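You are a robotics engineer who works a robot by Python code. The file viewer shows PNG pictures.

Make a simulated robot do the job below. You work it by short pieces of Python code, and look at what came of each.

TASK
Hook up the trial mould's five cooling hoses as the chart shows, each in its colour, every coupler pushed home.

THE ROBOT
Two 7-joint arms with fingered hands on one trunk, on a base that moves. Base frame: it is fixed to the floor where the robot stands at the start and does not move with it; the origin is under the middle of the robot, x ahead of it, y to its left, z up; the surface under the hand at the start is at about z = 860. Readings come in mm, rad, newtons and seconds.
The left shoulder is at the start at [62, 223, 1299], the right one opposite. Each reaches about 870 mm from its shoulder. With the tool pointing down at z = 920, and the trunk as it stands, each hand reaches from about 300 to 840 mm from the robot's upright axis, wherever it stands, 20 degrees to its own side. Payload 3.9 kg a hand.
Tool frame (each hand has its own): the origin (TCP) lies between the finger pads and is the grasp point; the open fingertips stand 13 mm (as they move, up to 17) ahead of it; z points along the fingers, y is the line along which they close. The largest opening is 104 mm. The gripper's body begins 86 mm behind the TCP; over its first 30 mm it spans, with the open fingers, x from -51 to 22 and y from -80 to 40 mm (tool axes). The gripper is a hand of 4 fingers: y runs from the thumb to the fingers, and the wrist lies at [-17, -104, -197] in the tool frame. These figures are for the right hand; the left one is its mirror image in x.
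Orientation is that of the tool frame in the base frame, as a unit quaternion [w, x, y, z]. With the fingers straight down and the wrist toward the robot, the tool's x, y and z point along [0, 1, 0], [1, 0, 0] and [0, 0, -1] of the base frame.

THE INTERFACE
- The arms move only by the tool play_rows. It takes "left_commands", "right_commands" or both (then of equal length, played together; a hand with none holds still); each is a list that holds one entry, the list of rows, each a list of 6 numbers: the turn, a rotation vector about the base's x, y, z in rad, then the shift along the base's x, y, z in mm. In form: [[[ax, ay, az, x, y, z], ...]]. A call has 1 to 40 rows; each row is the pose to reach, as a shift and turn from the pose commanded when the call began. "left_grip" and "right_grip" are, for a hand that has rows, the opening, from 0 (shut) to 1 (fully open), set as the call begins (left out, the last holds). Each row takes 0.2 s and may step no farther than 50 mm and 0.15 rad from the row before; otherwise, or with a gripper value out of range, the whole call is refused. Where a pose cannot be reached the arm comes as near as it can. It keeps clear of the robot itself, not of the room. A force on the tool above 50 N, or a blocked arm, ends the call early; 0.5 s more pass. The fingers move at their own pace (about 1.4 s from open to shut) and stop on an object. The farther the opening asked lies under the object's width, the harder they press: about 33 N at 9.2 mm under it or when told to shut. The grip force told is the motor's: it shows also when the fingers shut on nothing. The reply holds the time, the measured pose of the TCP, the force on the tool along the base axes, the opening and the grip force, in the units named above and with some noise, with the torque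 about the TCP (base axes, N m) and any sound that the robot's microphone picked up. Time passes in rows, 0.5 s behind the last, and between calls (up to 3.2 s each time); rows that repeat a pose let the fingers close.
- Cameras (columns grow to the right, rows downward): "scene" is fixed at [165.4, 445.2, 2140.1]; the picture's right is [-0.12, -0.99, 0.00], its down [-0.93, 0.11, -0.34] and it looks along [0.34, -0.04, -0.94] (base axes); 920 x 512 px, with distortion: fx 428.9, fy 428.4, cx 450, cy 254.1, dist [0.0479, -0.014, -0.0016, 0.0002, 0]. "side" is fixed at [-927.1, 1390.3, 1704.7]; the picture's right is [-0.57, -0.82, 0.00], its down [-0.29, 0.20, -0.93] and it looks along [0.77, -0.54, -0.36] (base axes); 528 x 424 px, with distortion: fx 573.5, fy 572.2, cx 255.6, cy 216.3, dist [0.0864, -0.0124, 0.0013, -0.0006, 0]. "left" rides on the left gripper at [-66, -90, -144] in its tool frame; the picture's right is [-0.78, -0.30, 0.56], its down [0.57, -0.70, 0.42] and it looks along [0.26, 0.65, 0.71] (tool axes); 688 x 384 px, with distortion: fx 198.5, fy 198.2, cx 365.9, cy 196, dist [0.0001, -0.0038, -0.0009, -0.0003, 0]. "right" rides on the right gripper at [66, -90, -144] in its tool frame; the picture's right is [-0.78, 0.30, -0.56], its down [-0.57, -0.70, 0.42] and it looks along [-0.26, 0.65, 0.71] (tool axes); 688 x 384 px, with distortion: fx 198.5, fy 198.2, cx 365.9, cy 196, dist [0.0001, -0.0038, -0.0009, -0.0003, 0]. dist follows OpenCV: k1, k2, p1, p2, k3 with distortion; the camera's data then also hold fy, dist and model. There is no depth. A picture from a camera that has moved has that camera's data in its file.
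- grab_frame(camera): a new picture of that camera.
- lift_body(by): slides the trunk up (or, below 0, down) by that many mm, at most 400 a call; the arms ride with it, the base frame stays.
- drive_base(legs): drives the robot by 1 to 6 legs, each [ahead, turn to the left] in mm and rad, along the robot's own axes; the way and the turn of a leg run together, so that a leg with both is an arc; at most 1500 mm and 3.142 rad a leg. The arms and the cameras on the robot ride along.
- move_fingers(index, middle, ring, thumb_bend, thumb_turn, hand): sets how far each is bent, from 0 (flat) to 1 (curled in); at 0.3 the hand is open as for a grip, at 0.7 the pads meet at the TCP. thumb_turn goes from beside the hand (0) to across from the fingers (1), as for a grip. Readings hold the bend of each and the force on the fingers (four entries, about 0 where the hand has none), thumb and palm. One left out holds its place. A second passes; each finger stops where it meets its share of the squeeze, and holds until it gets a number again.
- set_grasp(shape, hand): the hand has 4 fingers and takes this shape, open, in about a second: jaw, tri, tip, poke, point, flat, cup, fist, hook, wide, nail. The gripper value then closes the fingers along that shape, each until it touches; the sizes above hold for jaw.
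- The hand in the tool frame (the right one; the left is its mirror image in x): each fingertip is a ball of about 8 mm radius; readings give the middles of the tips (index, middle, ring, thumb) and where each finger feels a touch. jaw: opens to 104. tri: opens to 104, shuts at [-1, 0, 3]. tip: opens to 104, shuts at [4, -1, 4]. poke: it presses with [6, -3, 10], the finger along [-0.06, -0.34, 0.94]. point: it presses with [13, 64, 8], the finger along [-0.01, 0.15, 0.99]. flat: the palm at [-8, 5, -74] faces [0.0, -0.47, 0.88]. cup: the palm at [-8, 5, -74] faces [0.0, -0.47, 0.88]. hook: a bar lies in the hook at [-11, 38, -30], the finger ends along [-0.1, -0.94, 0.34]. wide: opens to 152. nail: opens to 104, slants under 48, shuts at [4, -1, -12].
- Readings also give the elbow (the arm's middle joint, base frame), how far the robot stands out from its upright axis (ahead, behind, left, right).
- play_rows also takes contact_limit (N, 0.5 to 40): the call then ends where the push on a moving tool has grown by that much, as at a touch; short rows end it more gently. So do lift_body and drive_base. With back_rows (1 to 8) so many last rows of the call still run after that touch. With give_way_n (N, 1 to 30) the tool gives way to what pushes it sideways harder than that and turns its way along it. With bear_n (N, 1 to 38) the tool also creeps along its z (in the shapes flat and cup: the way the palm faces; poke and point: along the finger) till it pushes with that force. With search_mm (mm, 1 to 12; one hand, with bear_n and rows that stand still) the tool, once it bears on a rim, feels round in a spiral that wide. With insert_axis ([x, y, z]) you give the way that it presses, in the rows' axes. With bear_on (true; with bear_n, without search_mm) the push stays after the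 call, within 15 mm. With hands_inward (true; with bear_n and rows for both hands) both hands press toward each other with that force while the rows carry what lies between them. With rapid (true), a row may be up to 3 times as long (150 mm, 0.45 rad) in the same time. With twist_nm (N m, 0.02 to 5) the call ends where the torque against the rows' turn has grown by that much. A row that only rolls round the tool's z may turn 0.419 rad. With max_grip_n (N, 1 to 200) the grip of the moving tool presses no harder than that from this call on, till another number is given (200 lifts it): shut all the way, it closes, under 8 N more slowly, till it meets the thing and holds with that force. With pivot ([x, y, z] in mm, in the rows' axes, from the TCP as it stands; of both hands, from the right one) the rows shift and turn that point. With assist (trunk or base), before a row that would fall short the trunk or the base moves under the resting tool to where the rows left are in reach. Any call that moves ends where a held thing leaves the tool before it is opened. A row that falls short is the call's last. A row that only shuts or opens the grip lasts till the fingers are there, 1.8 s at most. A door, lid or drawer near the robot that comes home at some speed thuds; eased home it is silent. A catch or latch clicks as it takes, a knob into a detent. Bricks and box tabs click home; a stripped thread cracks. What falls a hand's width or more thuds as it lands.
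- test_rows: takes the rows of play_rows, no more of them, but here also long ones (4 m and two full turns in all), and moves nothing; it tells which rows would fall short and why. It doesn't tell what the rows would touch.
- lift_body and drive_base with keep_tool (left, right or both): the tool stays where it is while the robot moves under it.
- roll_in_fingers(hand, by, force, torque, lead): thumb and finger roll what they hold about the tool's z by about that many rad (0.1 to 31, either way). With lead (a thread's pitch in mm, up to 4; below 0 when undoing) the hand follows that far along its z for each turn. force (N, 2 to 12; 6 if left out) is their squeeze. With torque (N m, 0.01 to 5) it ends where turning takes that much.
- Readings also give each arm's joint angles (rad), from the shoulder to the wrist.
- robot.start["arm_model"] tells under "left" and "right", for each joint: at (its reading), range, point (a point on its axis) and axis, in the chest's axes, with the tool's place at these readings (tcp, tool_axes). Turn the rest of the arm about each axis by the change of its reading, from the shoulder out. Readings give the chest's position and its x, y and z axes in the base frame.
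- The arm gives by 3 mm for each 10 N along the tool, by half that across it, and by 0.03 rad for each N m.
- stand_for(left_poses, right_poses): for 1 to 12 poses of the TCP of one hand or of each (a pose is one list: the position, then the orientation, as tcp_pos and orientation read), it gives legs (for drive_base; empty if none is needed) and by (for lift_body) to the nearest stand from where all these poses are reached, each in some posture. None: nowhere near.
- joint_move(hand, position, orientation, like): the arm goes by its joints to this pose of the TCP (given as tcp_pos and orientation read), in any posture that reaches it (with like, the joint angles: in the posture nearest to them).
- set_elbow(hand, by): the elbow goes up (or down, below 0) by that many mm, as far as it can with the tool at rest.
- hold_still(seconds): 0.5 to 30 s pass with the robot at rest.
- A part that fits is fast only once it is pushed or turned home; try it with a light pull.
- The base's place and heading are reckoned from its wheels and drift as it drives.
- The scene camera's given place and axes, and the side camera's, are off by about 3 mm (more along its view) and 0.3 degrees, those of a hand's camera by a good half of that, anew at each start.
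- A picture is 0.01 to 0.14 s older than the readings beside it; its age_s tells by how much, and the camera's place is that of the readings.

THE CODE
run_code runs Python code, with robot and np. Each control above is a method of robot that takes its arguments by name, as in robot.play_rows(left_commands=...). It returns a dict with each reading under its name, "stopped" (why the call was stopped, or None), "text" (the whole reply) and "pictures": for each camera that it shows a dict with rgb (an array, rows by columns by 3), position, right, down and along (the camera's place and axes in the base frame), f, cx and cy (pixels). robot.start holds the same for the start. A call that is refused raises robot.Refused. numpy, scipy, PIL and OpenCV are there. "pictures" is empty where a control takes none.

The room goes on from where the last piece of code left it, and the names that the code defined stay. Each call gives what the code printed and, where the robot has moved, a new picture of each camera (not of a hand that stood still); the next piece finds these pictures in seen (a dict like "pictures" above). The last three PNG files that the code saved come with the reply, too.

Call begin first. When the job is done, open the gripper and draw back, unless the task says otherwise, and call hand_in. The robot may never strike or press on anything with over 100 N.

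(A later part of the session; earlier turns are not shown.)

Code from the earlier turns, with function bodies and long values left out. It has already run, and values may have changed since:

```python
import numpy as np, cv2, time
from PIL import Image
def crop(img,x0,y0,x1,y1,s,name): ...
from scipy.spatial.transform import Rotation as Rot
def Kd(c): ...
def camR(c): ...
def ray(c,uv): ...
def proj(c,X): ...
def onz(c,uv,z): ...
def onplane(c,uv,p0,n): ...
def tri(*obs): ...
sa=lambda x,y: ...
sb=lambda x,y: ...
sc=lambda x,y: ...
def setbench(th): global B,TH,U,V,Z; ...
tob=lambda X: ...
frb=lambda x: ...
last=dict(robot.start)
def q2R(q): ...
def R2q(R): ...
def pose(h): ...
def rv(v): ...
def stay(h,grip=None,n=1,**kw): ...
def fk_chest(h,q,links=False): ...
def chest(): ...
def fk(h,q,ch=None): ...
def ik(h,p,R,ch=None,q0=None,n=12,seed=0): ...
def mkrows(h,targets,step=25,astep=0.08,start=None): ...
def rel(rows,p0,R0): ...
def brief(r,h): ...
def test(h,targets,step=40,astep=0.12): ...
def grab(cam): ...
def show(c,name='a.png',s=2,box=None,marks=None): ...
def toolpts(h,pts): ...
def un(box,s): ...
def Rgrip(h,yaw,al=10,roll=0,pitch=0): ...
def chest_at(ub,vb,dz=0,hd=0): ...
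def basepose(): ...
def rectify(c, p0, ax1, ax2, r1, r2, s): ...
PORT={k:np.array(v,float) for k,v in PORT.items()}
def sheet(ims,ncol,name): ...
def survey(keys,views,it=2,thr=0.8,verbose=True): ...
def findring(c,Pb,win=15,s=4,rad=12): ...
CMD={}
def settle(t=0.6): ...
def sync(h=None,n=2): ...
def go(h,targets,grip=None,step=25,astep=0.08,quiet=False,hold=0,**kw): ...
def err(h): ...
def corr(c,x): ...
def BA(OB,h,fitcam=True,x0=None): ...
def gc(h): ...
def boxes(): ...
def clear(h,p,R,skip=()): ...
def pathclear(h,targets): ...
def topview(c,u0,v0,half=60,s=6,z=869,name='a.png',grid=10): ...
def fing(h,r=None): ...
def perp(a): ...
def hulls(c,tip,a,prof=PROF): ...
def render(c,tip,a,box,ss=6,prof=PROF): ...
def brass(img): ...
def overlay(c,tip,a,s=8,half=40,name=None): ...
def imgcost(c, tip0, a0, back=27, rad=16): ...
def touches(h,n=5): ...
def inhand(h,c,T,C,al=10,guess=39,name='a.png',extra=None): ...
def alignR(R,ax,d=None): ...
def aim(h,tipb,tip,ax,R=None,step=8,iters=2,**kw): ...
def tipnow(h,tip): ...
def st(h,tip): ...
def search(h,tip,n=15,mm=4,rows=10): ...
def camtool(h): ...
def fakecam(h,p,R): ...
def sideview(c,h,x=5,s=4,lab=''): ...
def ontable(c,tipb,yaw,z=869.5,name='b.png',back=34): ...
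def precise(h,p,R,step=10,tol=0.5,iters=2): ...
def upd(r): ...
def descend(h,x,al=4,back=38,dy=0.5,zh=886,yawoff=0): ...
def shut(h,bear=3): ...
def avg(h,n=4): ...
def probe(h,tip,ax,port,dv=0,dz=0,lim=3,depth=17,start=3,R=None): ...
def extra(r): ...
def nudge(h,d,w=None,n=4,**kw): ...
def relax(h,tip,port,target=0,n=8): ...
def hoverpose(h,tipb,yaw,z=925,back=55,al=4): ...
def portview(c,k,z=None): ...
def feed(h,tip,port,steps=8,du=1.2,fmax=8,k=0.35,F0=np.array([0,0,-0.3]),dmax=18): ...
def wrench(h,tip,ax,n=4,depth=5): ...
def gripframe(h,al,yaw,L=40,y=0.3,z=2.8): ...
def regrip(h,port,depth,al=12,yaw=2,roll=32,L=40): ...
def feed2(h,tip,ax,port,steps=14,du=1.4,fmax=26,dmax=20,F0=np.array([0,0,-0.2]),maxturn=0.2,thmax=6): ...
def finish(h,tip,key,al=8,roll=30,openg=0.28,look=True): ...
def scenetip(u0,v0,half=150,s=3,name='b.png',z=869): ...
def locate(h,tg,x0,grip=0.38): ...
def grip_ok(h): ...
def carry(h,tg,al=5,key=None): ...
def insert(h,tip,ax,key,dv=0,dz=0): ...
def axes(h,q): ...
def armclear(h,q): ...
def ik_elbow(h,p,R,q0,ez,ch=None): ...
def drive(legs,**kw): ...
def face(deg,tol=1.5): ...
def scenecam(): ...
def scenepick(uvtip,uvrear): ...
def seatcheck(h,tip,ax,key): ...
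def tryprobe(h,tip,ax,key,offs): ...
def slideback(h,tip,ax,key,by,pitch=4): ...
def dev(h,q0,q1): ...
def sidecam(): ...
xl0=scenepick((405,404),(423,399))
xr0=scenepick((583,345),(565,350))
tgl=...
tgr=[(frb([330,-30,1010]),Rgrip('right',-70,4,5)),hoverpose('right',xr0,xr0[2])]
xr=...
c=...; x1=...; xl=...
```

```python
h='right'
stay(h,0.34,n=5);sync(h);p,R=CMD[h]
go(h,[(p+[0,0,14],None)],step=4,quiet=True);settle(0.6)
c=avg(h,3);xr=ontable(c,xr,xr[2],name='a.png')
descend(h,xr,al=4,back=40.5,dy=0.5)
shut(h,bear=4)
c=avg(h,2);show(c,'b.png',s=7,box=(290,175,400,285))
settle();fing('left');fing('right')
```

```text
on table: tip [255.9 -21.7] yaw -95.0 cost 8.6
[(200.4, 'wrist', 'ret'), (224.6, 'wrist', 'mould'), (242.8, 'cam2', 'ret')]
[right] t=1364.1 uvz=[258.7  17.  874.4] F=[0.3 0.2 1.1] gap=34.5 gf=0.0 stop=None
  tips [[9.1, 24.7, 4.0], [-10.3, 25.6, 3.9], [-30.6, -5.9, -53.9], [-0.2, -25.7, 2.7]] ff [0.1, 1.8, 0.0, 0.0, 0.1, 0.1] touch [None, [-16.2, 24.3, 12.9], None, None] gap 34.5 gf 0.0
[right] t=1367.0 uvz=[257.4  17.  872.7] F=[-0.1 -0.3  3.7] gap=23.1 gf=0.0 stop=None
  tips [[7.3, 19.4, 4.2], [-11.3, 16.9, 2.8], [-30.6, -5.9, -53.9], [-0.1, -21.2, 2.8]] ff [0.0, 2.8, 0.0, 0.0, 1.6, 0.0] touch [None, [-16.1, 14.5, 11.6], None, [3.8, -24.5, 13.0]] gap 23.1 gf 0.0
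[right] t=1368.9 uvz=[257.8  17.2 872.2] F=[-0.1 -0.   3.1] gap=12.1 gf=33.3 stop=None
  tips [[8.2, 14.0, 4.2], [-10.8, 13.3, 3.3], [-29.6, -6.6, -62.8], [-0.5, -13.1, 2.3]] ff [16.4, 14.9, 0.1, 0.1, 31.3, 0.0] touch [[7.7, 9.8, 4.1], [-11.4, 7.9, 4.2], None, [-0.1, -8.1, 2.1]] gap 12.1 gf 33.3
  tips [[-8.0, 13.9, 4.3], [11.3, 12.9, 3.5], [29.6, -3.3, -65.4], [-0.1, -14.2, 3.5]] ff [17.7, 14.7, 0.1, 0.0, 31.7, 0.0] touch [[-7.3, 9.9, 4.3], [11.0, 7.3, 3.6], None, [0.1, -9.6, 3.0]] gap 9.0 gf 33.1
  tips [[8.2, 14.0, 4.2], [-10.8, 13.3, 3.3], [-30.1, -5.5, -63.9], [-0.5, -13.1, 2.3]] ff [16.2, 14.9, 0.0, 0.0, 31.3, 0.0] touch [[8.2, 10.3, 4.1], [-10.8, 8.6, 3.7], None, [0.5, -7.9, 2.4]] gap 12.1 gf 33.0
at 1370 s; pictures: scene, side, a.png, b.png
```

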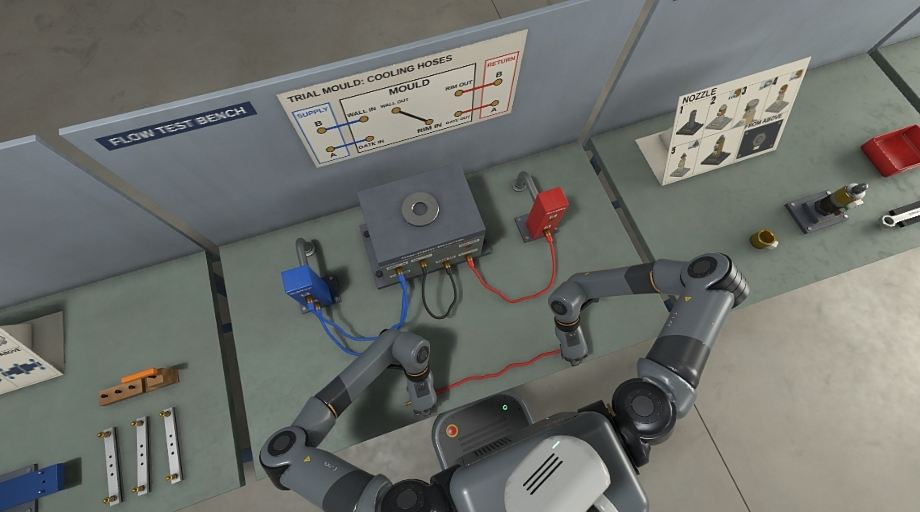

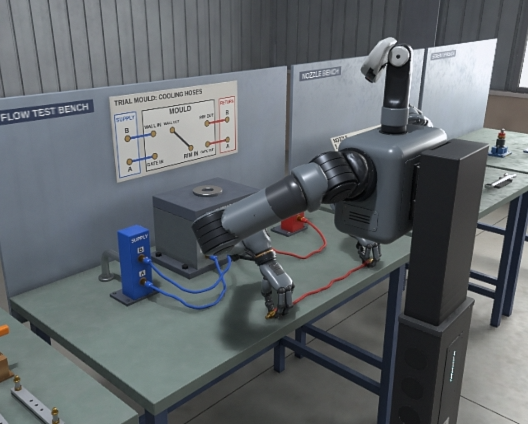

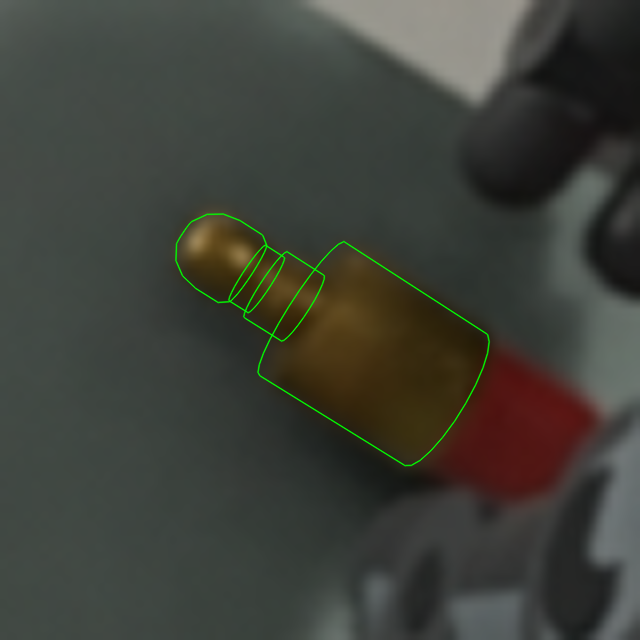

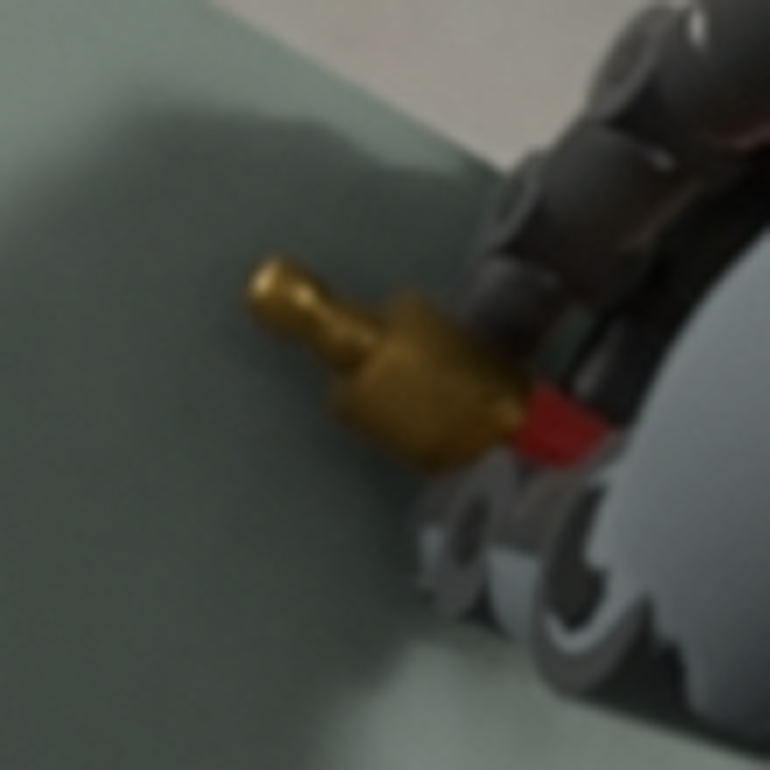

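```python
def go2(TL,TR,step=10,astep=0.05,testonly=False):
    rows={'left':[],'right':[]};cur={k:CMD[k] for k in rows}
    for tl,tr in zip(TL,TR):
        t={'left':tl,'right':tr};t={k:(v[0],cur[k][1] if v[1] is None else v[1]) for k,v in t.items()}
        W={k:Rot.from_matrix(t[k][1]@cur[k][1].T).as_rotvec() for k in t}
        n=int(np.ceil(max(max(np.linalg.norm(t[k][0]-cur[k][0])/step,np.linalg.norm(W[k])/astep) for k in t)))
        for i in range(1,n+1):
            for k in t: rows[k].append((cur[k][0]+(t[k][0]-cur[k][0])*i/n,rv(W[k]*i/n)@cur[k][1]))
        cur=t
    print('rows',len(rows['left']),'tcp dist',[round(float(np.linalg.norm(a[0]-b[0]))) for a,b in list(zip(rows['left'],rows['right']))[::6]])
    if testonly:
        idx=[int(i) for i in np.linspace(0,len(rows['left'])-1,min(40,len(rows['left'])))]
        r=robot.test_rows(**{k+'_commands':[rel([rows[k][i] for i in idx],*pose(k))] for k in rows});print(r['text']);return r
    while rows['left']:
        ch={k:rows[k][:40] for k in rows};rows={k:rows[k][40:] for k in rows}
        r=upd(robot.play_rows(**{k+'_commands':[rel(ch[k],*CMD[k])] for k in ch}))
        for k in ch: CMD[k]=ch[k][-1]
        if r['stopped'] or not(grip_ok('left') and grip_ok('right')) or any(np.linalg.norm(pose(k)[0]-CMD[k][0])>12 for k in ch):
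            print('halt');CMD['left']=CMD['right']=None;break
    brief(r,'left');brief(r,'right');return r
sync()
TL=[(frb([273,470,915]),None),(frb([340,390,990]),Rgrip('left',55,4,12)),(frb([430,280,1015]),Rgrip('left',20,4,25)),(frb([512,PORT['RO'][1],999]),Rgrip('left',0,4,32))]
TR=[(frb([260,22,915]),None),(frb([335,-10,985]),Rgrip('right',-55,4,12)),(frb([420,-60,1005]),Rgrip('right',-20,4,25)),(frb([480,-75,1000]),Rgrip('right',-5,4,32))]
r=go2(TL,TR,testonly=True)
if 'every row' in r['text'] and pathclear('left',TL)>15 and pathclear('right',TR)>15:
    go2(TL[:1],TR[:1],step=7);assert grip_ok('left') and grip_ok('right')
    go2(TL[1:],TR[1:],step=11);settle(0.8);fing('left');fing('right')
    h='left';T,C=touches(h);c4=avg(h,3);tip,ax=inhand(h,c4,T,C,al=4,name='a.png');print('RO',PORT['RO'],portview(c4,'RO'))
    show(c4,'b.png',s=5,box=(340,90,560,260),marks=proj(c4,frb(PORT['RO'])))
    print(last['left_joint angles'],last['right_joint angles'],armclear(h,np.array(last['left_joint angles'])))
```

```text
rows 46 tcp dist [460, 442, 422, 403, 380, 356, 330, 301]
every row is in reach
left fingertips at the last pose, as now bent (base frame): [[477.0, 306.0, 988.0], [458.0, 301.0, 987.0], [431.0, 318.0, 1054.0], [473.0, 281.0, 1003.0]]
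right fingertips at the last pose, as now bent (base frame): [[496.0, -1.0, 989.0], [477.0, -2.0, 989.0], [454.0, -23.0, 1054.0], [485.0, 20.0, 1004.0]]
min clearance ((83.1, 'mcpI', 'mould'), [512.0, 210.0, 999.0])
min clearance ((119.6, 'tipI', 'ret'), [480.0, -75.0, 1000.0])
rows 7 tcp dist [461, 448]
[left] t=1372.3 uvz=[273.7 471.  915.9] F=[ 0.7  1.  -0.6] gap=8.9 gf=32.9 stop=None
[right] t=1372.3 uvz=[260.9  22.9 915. ] F=[ 0.3 -0.1 -1. ] gap=11.7 gf=32.9 stop=None
rows 39 tcp dist [445, 426, 406, 383, 357, 329, 298]
[left] t=1380.6 uvz=[513.7 212.3 998.1] F=[-0.4  0.9 -1. ] gap=8.9 gf=33.1 stop=None
[right] t=1380.6 uvz=[482.5 -74.  999.8] F=[1.2 0.6 0.1] gap=10.3 gf=32.5 stop=None
  tips [[-8.0, 13.9, 4.3], [11.3, 12.9, 3.5], [29.6, -3.3, -65.4], [1.0, -14.1, 3.4]] ff [17.9, 13.0, 0.0, 0.0, 31.2, 0.1] touch [[-7.9, 10.3, 4.0], [10.3, 7.3, 3.3], None, [0.5, -8.9, 2.9]] gap 8.9 gf 32.8
  tips [[8.2, 14.0, 4.2], [-11.1, 13.0, 4.0], [-29.0, -4.0, -64.7], [0.4, -14.6, 1.9]] ff [16.4, 13.4, 0.2, 0.0, 30.1, 0.0] touch [[8.1, 10.5, 3.4], [-11.8, 7.6, 3.8], None, [-0.3, -8.9, 3.3]] gap 10.3 gf 33.3
inhand: len 39.3 y -0.2 z 2.3 yaw 3.7 pitch 2.3 cost 171.8 tip [-39.    2.4   6.5] | world tip [552.6 212.3 993.8] dir deg (v,z) [ 1.9 -4. ]
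RO [615.6 210.4 994.5] (array([612.6, 210.6, 994.5]), 0.67)
[1.361, 0.372, -1.346, 1.281, -1.806, 1.489, -0.403] [1.517, 1.745, -2.007, 1.782, -1.489, 0.984, -1.121] (115.8, 'hub', 'mould')
at 1384 s; pictures: scene, right, left, side, a.png, b.png
```

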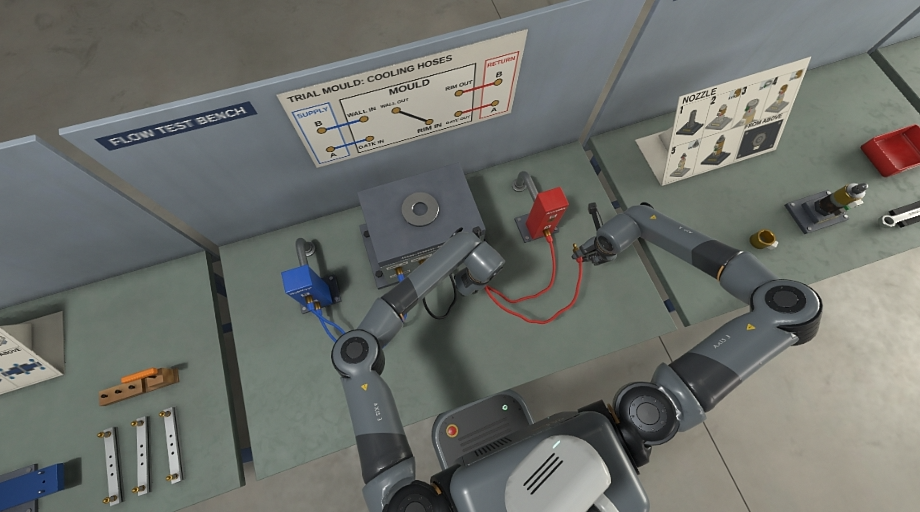

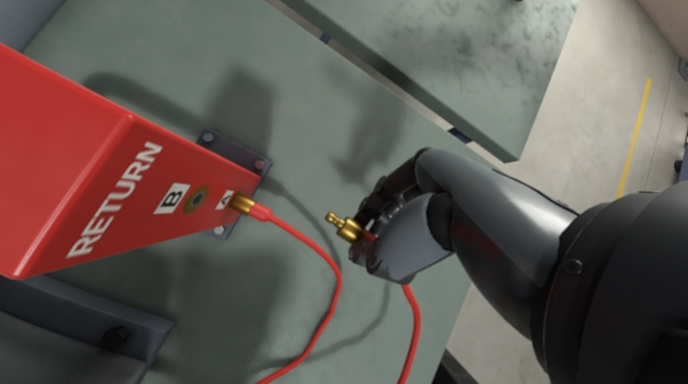

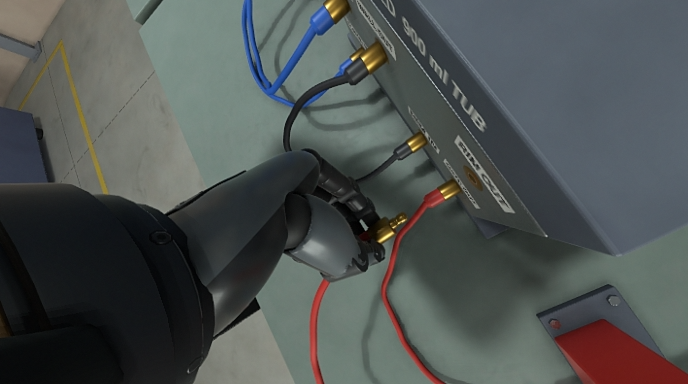

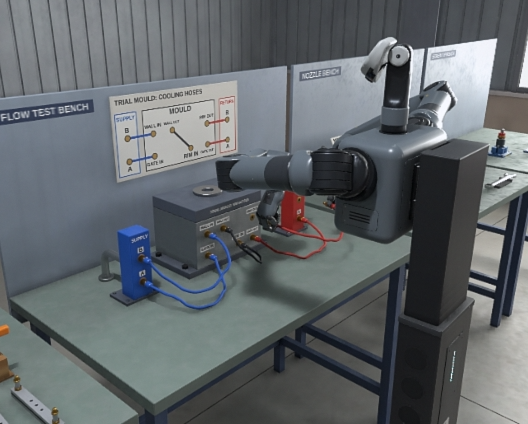

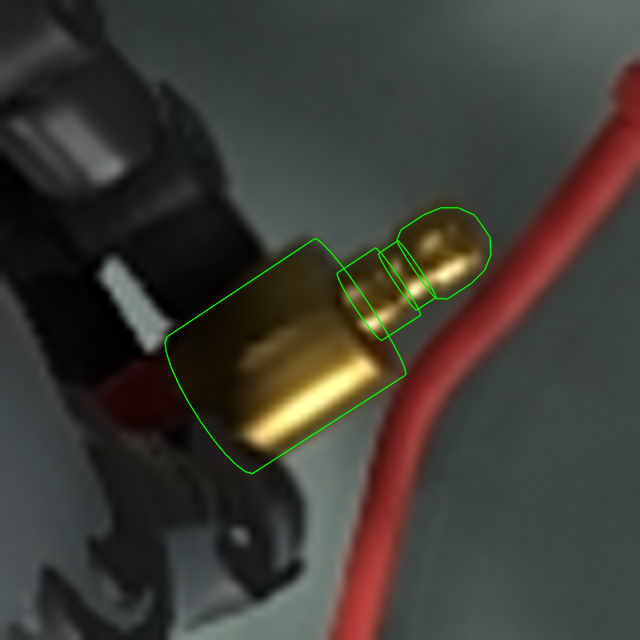

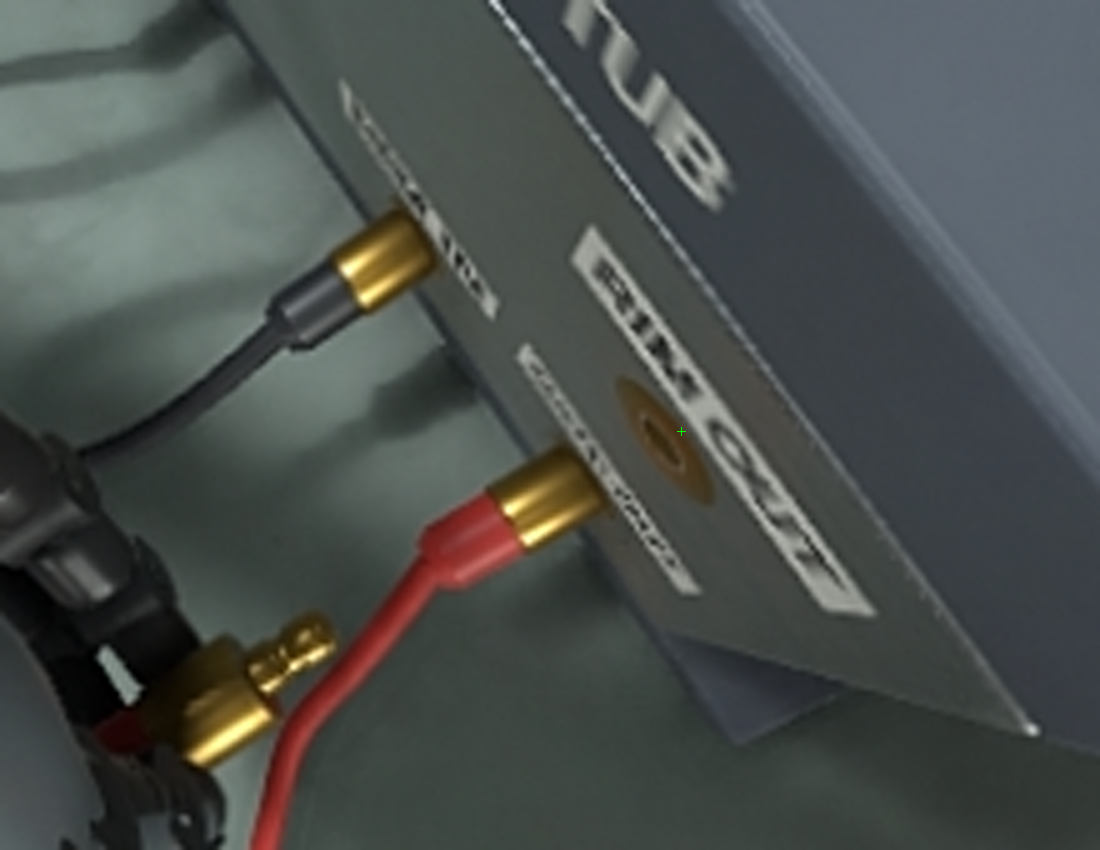

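```python
h='left'
PORT['RO']=np.array([612.6,210.6,994.5]);PORT['GO']=np.array([612.6,210.6,919.5])
go(h,[(frb([505,236,999]),None)],step=6,quiet=True);settle(0.8)
T,C=touches(h);c4=avg(h,3);tip,ax=inhand(h,c4,T,C,al=4,name='a.png');print('RO',PORT['RO'],portview(c4,'RO'));fing(h)
R=alignR(pose(h)[1],ax);print(clear(h,frb(PORT['RO']+[16+2.4,0,0])-R@tip,R))
```

```text
inhand: len 38.2 y -0.0 z 1.4 yaw 4.6 pitch 0.7 cost 20.3 tip [-37.9   3.1   4.5] | world tip [545.  236.9 995. ] dir deg (v,z) [ 3.5 -3.1]
RO [612.6 210.6 994.5] (array([611.9, 211.1, 994.5]), 0.67)
  tips [[-8.0, 13.9, 4.3], [11.3, 12.9, 3.5], [29.6, -3.3, -65.4], [0.4, -14.0, 2.8]] ff [18.4, 11.7, 0.0, 0.0, 31.0, 0.0] touch [[-7.8, 10.0, 3.8], [11.7, 8.0, 1.7], None, [0.6, -8.9, 3.0]] gap 8.9 gf 32.6
[(-0.9, 'pipI', 'mould'), (-0.1, 'mcpI', 'mould'), (1.1, 'dipI', 'mould')]
at 1389 s; pictures: scene, left, side, a.png
```

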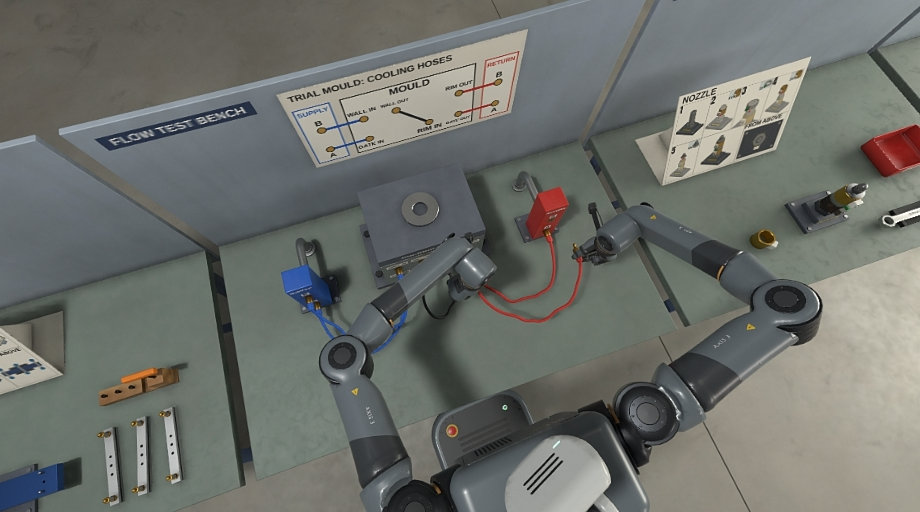

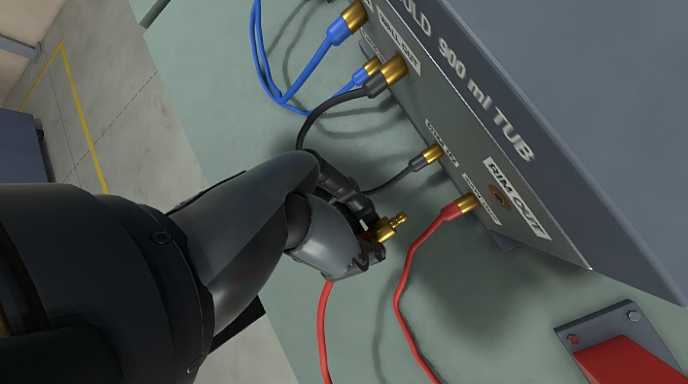

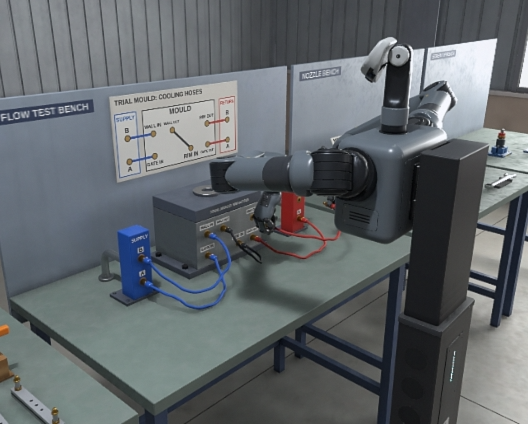

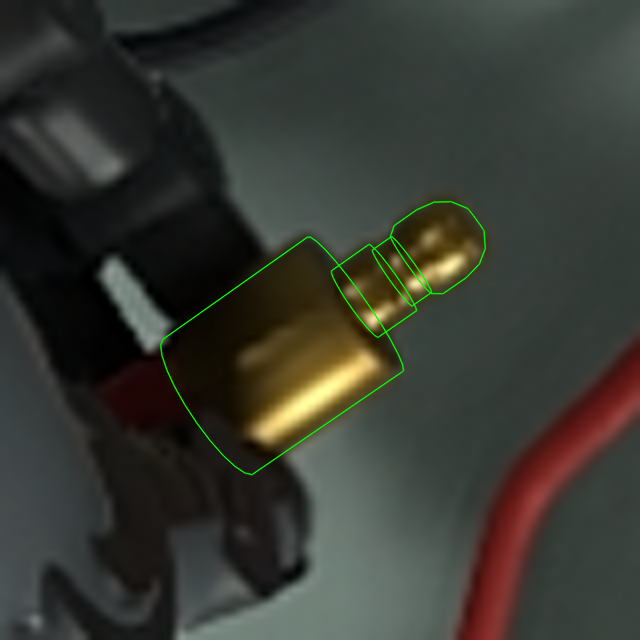

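```python
PORT['RO']=np.array([612.4,210.7,994.5])
pa,ya=np.radians(6.2),np.radians(4.6);ax=np.array([-np.cos(pa)*np.cos(ya),np.sin(ya),np.sin(pa)*np.cos(ya)])
R=alignR(pose(h)[1],ax);print(clear(h,frb(PORT['RO']+[16+2.6,0,0])-R@tip,R))
go(h,[(frb([530,211,999]),None)],step=8,quiet=True)
aim(h,PORT['RO']+[-14,0,-0.3],tip,ax,iters=0,contact_limit=6)
ok=tryprobe(h,tip,ax,'RO',[(0,-0.3),(0,1.7),(0,-2.3)]);print(ok);fing(h);fing('right')
```

```text
[(0.0, 'pipI', 'mould'), (1.4, 'dipI', 'mould'), (1.8, 'mcpI', 'mould')]
tip at [600.5 210.7 993.6] dir [-0.1  0. ] F [-0.2 -0.  -0.4]
probe from [-2.8  0.1 -1.1] -> depth/off [ 0.1 -0.4 -0.9] F [-2.  -0.1 -0.4] gf 33.5 stopped []
probe from [-3.5 -0.7  1.6] -> depth/off [ 1.1 -1.   1.8] F [-1.8 -0.4 -0.8] gf 33.5 stopped []
probe from [-1.7  2.8 -2.4] -> depth/off [-0.8  2.4 -1.6] F [-1.2  0.1 -0.1] gf 33.3 stopped []
False
  tips [[-8.0, 13.9, 4.3], [11.3, 11.6, 3.9], [29.6, -3.3, -65.4], [0.1, -13.9, 3.7]] ff [20.0, 12.1, 0.1, 0.0, 33.3, 0.1] touch [[-7.6, 9.3, 3.8], [11.3, 7.5, 3.3], None, [0.4, -8.6, 3.1]] gap 8.7 gf 33.3
  tips [[7.5, 13.5, 3.1], [-10.9, 11.6, 3.3], [-29.0, -4.0, -64.7], [0.3, -14.1, 2.2]] ff [18.6, 12.8, 0.1, 0.0, 32.1, 0.1] touch [[8.0, 9.0, 3.5], [-10.5, 7.5, 3.9], None, [0.4, -9.0, 3.2]] gap 10.7 gf 33.0
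at 1414 s; pictures: scene, left, side
```

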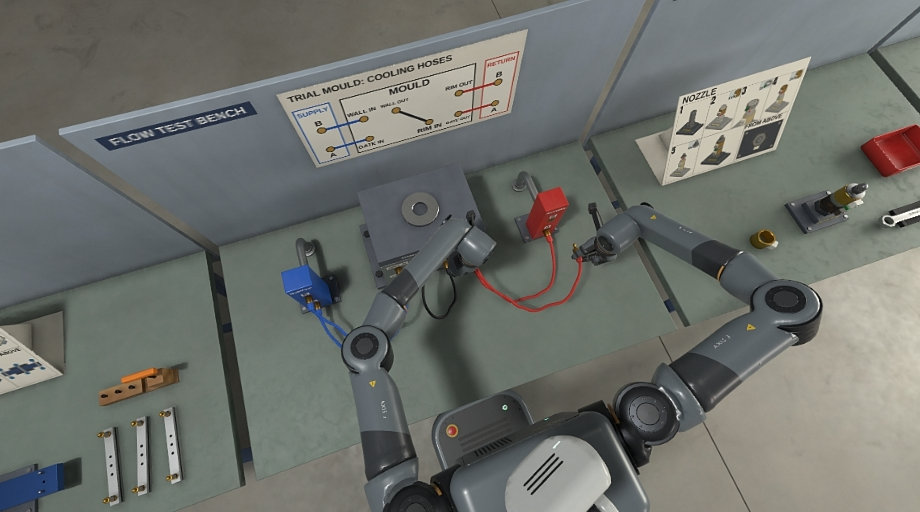

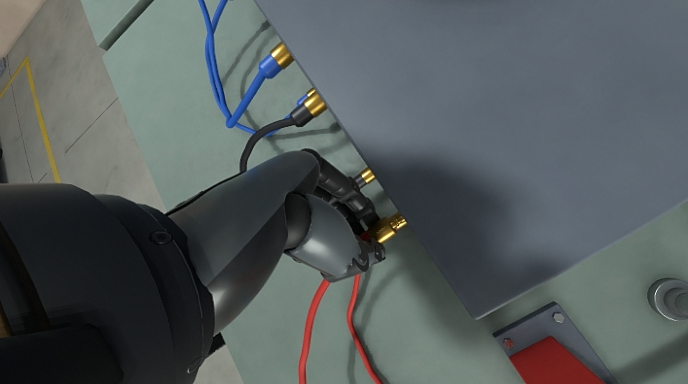

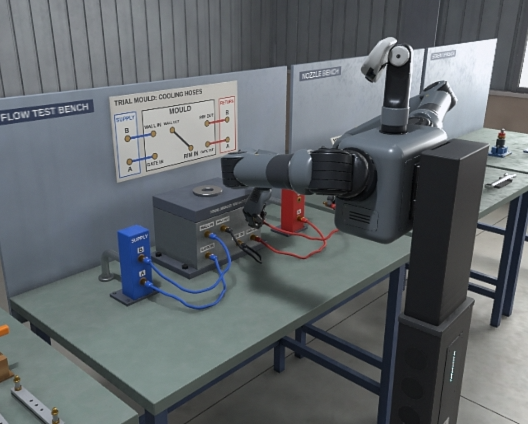

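```python
ok=tryprobe(h,tip,ax,'RO',[(1.2,2.0),(0.3,3.6),(-1.5,1.0)]);print(ok);fing(h)
```

```text
probe from [-3.5  0.9  2.1] -> depth/off [ 0.5 -0.9  2.8] F [-1.8 -0.2 -0.5] gf 33.1 stopped []
probe from [-4.7  0.6  3.5] -> depth/off [-0.2  1.8  3. ] F [-1.5 -0.4 -0.1] gf 33.0 stopped []
probe from [-2.6 -1.7 -1.6] -> depth/off [ 4.3 -1.4  0.1] F [-0.8  1.6 -0. ] gf 33.5 stopped []
True
  tips [[-8.0, 13.9, 4.3], [10.7, 11.5, 4.5], [29.6, -3.3, -65.4], [0.8, -13.5, 2.9]] ff [20.3, 13.5, 0.1, 0.1, 33.0, 0.0] touch [[-7.7, 9.3, 4.3], [11.0, 8.3, 3.2], None, [-0.6, -9.2, 3.3]] gap 8.9 gf 33.5
at 1438 s; pictures: scene, left, side
```

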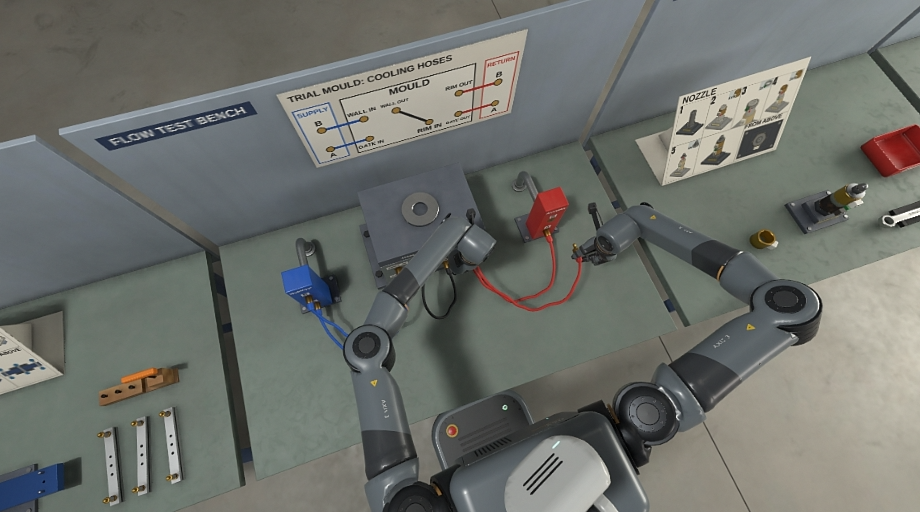

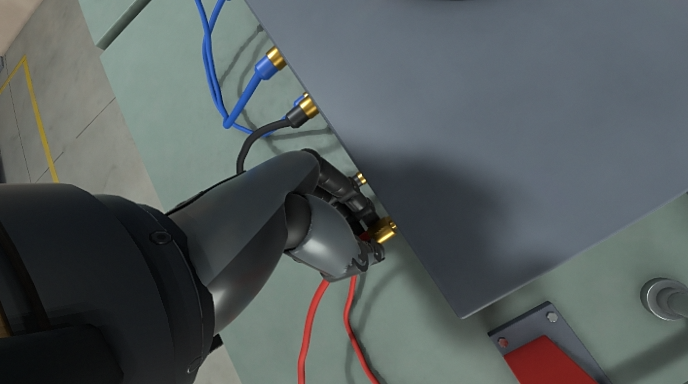

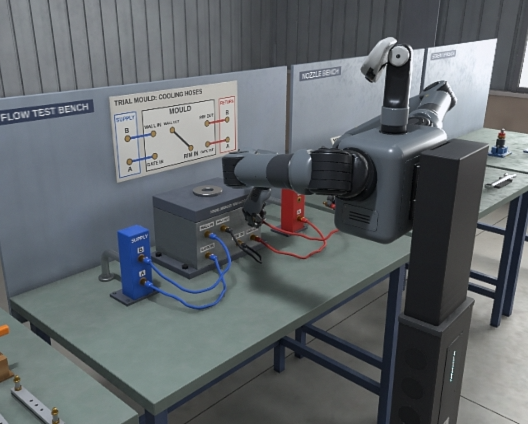

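```python
ok=feed2(h,tip,ax,PORT['RO'],steps=24,thmax=4.5,fmax=22);print(ok);fing(h);fing('right')
```

```text
0 off [4.4 0.  0. ] F [-2.7  2.2 -0.1] Myz [-1. 53.] turn [0.  0.3] gf 33.6 tz [3.8, 2.0, None, 3.3] thx 0.0 []
1 off [ 5.1 -0.3  0.5] F [-4.2  1.2 -0.3] Myz [-7. -6.] turn [0.  1.6] gf 32.9 tz [4.8, 2.6, None, 3.4] thx 0.0 []
2 off [ 5.4 -0.4  0.7] F [-5.4  1.  -0.1] Myz [-22.  32.] turn [0.  1.6] gf 33.1 tz [4.1, 3.4, None, 3.2] thx 0.0 []
3 off [ 6.4 -1.3  0.4] F [-7.4  0.9 -0.3] Myz [-39.  22.] turn [-0.1  2.2] gf 33.0 tz [4.0, 3.4, None, 3.1] thx 0.0 []
4 off [ 6.6 -1.4  0.1] F [-8.1  1.7  0.8] Myz [14. 21.] turn [-0.4  2.4] gf 33.3 tz [4.1, 2.9, None, 2.9] thx 2.2 []
5 off [8.  0.8 1.1] F [-9.   0.8  0.4] Myz [ 27. -59.] turn [-0.4  2.6] gf 33.1 tz [4.1, 2.8, None, 3.6] thx 2.2 []
6 off [9.5 0.2 1.7] F [-7.9  0.8  0.4] Myz [ 49. -23.] turn [-0.3  1.1] gf 33.3 tz [4.4, 2.8, None, 2.7] thx 2.2 []
7 off [9.8 0.6 0.2] F [-10.8   0.9  -0.2] Myz [30.  8.] turn [0.2 0.9] gf 33.0 tz [4.1, 3.4, None, 2.9] thx 2.2 []
8 off [10.   0.7 -0. ] F [-12.4   0.5   0.9] Myz [ 32. -39.] turn [0.4 0.9] gf 33.3 tz [4.3, 3.6, None, 3.7] thx 2.2 []
9 off [10.9  1.4  1. ] F [-13.    0.6   1. ] Myz [46. -6.] turn [0.7 0. ] gf 33.1 tz [3.6, 2.9, None, 3.3] thx 0.5 []
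10 off [12.5  1.2  0.9] F [-13.3   0.9   0.1] Myz [60. -5.] turn [1.1 0. ] gf 33.0 tz [3.4, 2.4, None, 3.2] thx 0.5 []
11 off [13.   1.1  0.8] F [-15.    0.8  -0.6] Myz [ -5. -12.] turn [1.7 0. ] gf 33.4 tz [4.7, 2.3, None, 2.3] thx 0.5 []
12 off [15.   0.6  1.2] F [-12.   -0.5  -0.2] Myz [-29. -30.] turn [1.7 0. ] gf 33.2 tz [4.7, 3.2, None, 2.0] thx 0.5 ['heard: snap']
True
  tips [[-8.1, 14.4, 3.8], [11.2, 12.2, 2.5], [29.6, -3.3, -65.4], [0.5, -13.4, 3.0]] ff [18.9, 12.2, 0.1, 0.0, 34.5, 0.1] touch [[-8.2, 9.4, 4.7], [10.6, 6.9, 3.2], None, [1.0, -9.4, 2.0]] gap 8.7 gf 33.2
  tips [[7.5, 13.5, 3.1], [-10.9, 11.6, 3.3], [-29.0, -4.0, -64.7], [-0.1, -13.5, 3.1]] ff [17.0, 12.7, 0.1, 0.1, 30.2, 0.1] touch [[8.0, 9.2, 3.7], [-10.6, 7.0, 4.0], None, [-0.1, -8.5, 3.3]] gap 10.1 gf 32.7
at 1459 s; pictures: scene, left, side
```

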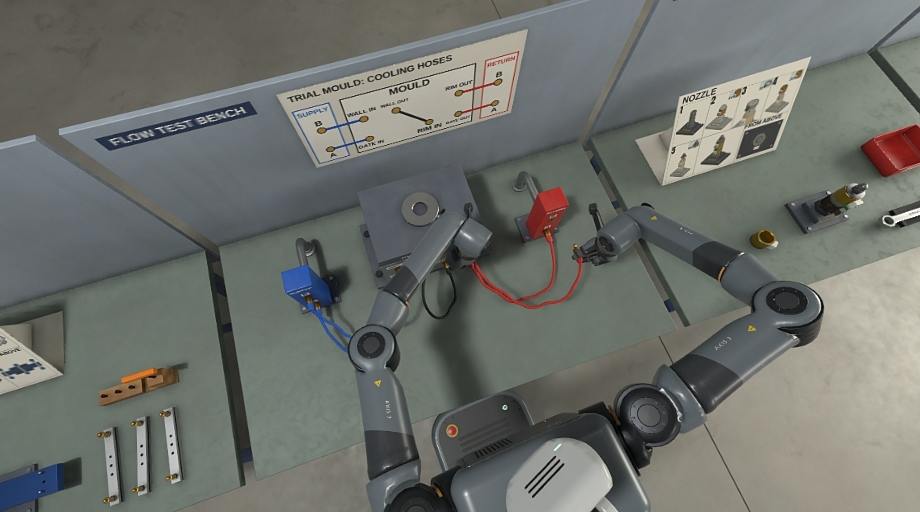

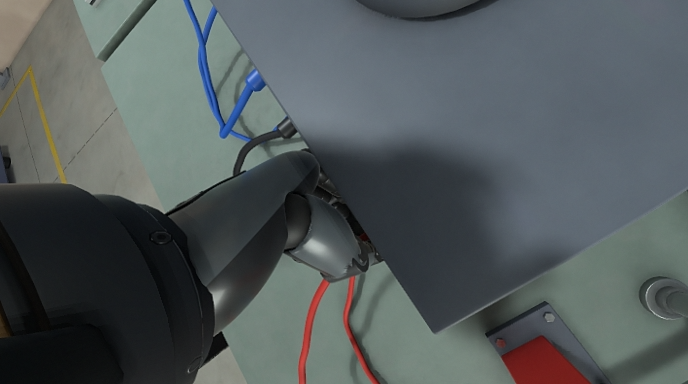

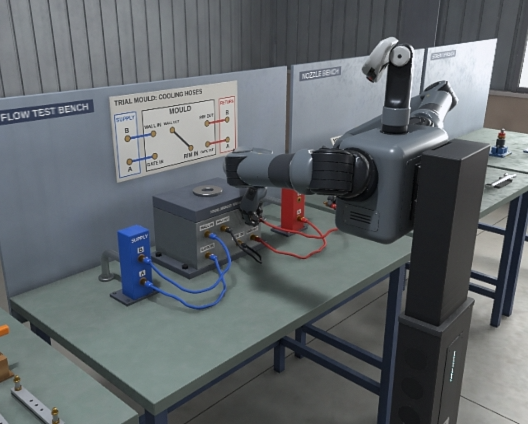

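```python
c=finish(h,tip,'RO');print(last['left_joint angles'],tob(last['left_elbow']));fing('right')
show(c,'b.png',s=6,box=(360,140,520,300))
```

```text
seated [16.6  0.9  0.7] [-13.7  -0.4  -0.5]
  target 4 off [14.8  0.7  1.2] F [ 4.5 -1.5  0.4]
  target 0 off [16.2  1.4  1.4] F [-0.   1.1 -1.7]
[1.443, 0.37, -1.349, 1.22, -1.798, 1.513, -0.403] [ 366.3  532.7 1301.1]
  tips [[8.5, 13.8, 2.8], [-10.9, 11.6, 3.3], [-29.0, -4.0, -64.7], [-0.1, -13.5, 3.1]] ff [16.6, 12.9, 0.1, 0.0, 29.9, 0.1] touch [[7.7, 8.4, 4.1], [-10.9, 7.0, 4.3], None, [0.2, -9.7, 2.8]] gap 10.3 gf 33.0
at 1473 s; pictures: scene, left, side, a.png, b.png
```

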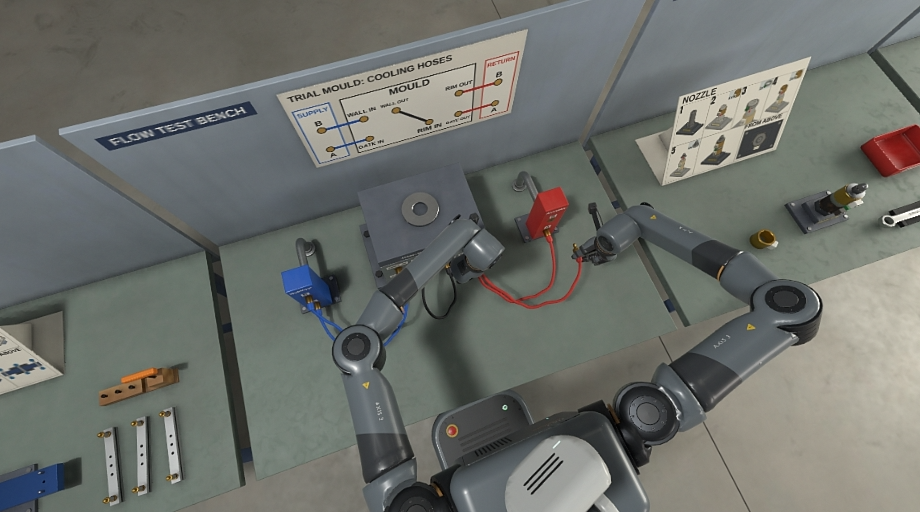

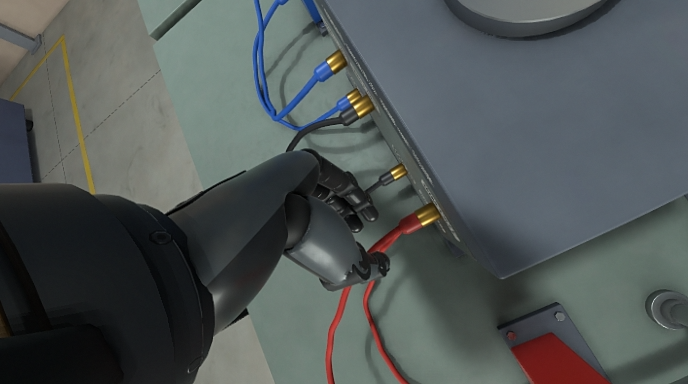

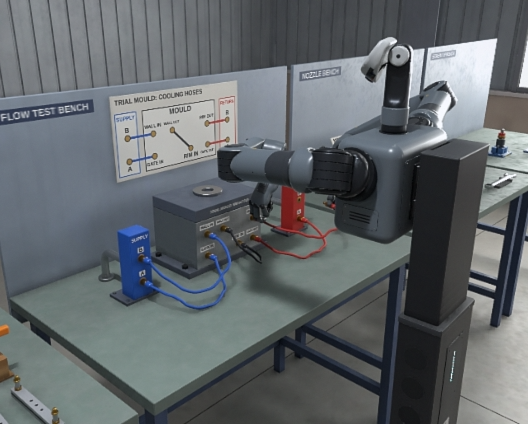

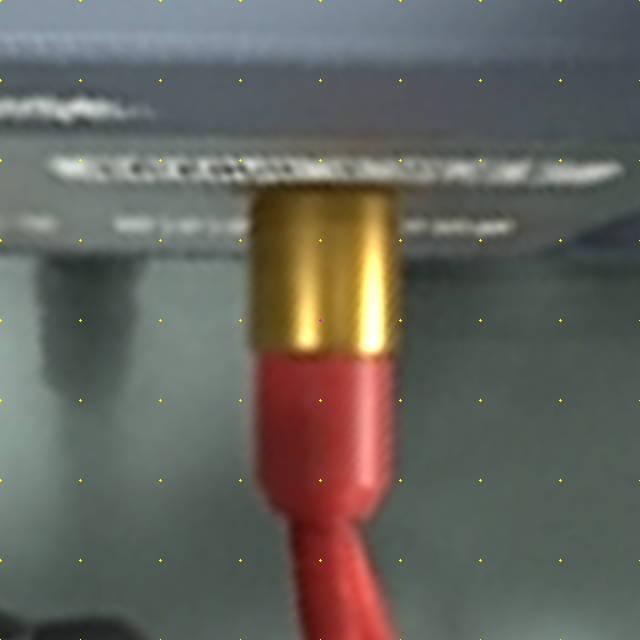

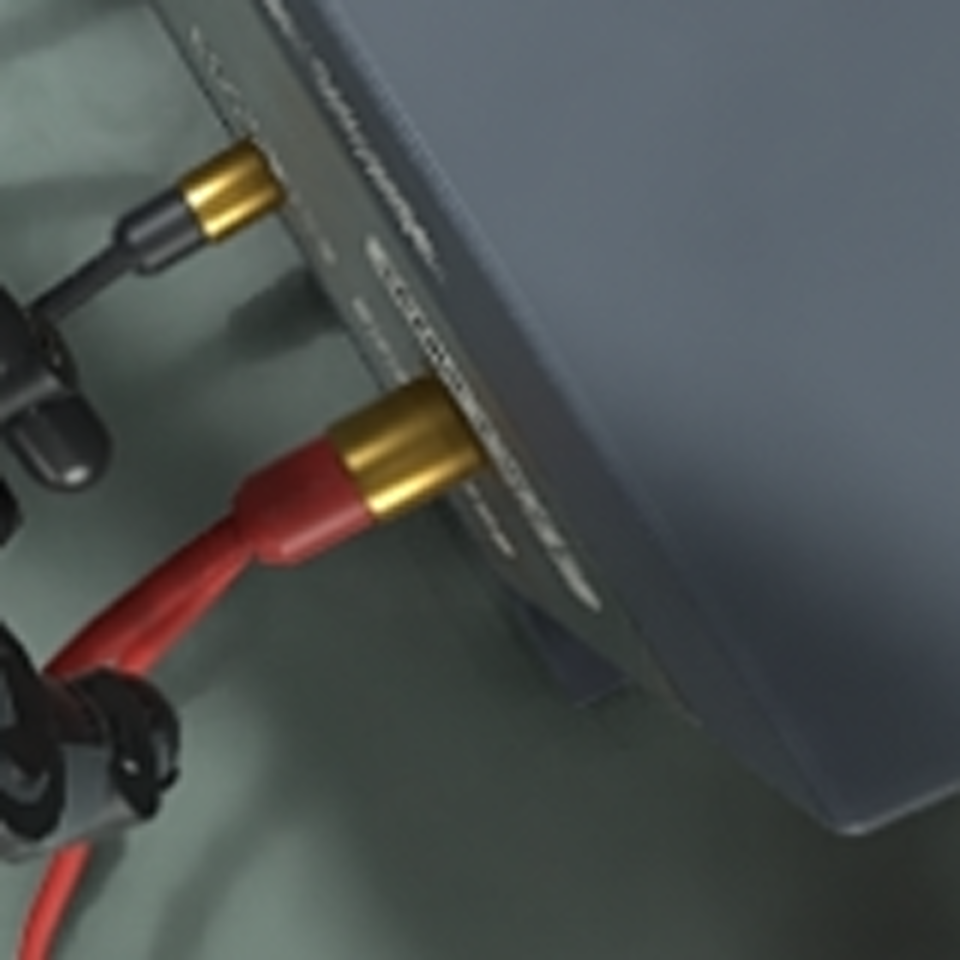

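```python
sync()
tg=[(frb([510,230,1085]),None),(frb([480,480,1090]),Rgrip('left',0,8,25))]
r=test('left',tg)
if 'every row' in r['text'] and pathclear('left',tg)>15: go('left',tg,step=14)
h='right';settle(0.6)
T,C=touches(h);c4=avg(h,3);tip,ax=inhand(h,c4,T,C,al=4,name='a.png');fing(h)
PORT['RB']=np.array([611.5,-44.5,994.5]);print('RB',PORT['RB'],portview(c4,'RB'))
go(h,[(frb([512,-44.5,999]),Rgrip(h,0,4,32))],step=6,astep=0.04);settle(0.8)
T,C=touches(h);c4=avg(h,3);tipb,axb=inhand(h,c4,T,C,al=4,name='c.png');print('RB',PORT['RB'],portview(c4,'RB'))
show(c4,'b.png',s=5,box=(170,90,390,260),marks=proj(c4,frb(PORT['RB'])))
print(last['right_joint angles'],armclear(h,np.array(last['right_joint angles'])))
```

```text
every row is in reach
left fingertips at the last pose, as now bent (base frame): [[397.0, 573.0, 1078.0], [378.0, 569.0, 1076.0], [352.0, 561.0, 1138.0], [394.0, 530.0, 1098.0]]
min clearance ((55.1, 'dipI', 'mould'), [542.0, 220.0, 1038.0])
[left] t=1479.4 uvz=[ 478.6  479.6 1090. ] F=[-0.3 -0.  -0.7] gap=29.2 gf=0.2 stop=None
inhand: len 40.4 y -0.4 z 3.1 yaw 3.7 pitch 1.4 cost 45.0 tip [40.1  2.1  6.9] | world tip [521.3 -77.4 994.8] dir deg (v,z) [-7.5 -2.7]
  tips [[8.5, 13.8, 2.8], [-10.9, 11.6, 3.3], [-29.0, -4.0, -64.7], [-0.1, -13.5, 3.1]] ff [16.7, 12.8, 0.0, 0.0, 29.9, 0.0] touch [[7.8, 8.9, 4.1], [-10.6, 7.9, 3.5], None, [0.0, -8.5, 2.0]] gap 10.3 gf 33.2
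RB [611.5 -44.5 994.5] (array([610.9, -45.7, 994.5]), 0.86)
[right] t=1484.4 uvz=[512.5 -43.5 998.9] F=[-0.4  0.8  0. ] gap=10.3 gf=33.0 stop=None
inhand: len 41.2 y -0.4 z 2.8 yaw 2.7 pitch 0.6 cost 98.0 tip [41.   1.5  6.1] | world tip [553.6 -43.5 995.5] dir deg (v,z) [-2.2 -1.8]
RB [611.5 -44.5 994.5] (array([611.1, -45.8, 994.5]), 0.82)
[1.511, 1.614, -1.969, 1.702, -1.45, 1.0, -1.162] (151.2, 'hub', 'ret')
at 1488 s; pictures: scene, right, left, side, a.png, c.png, b.png
```

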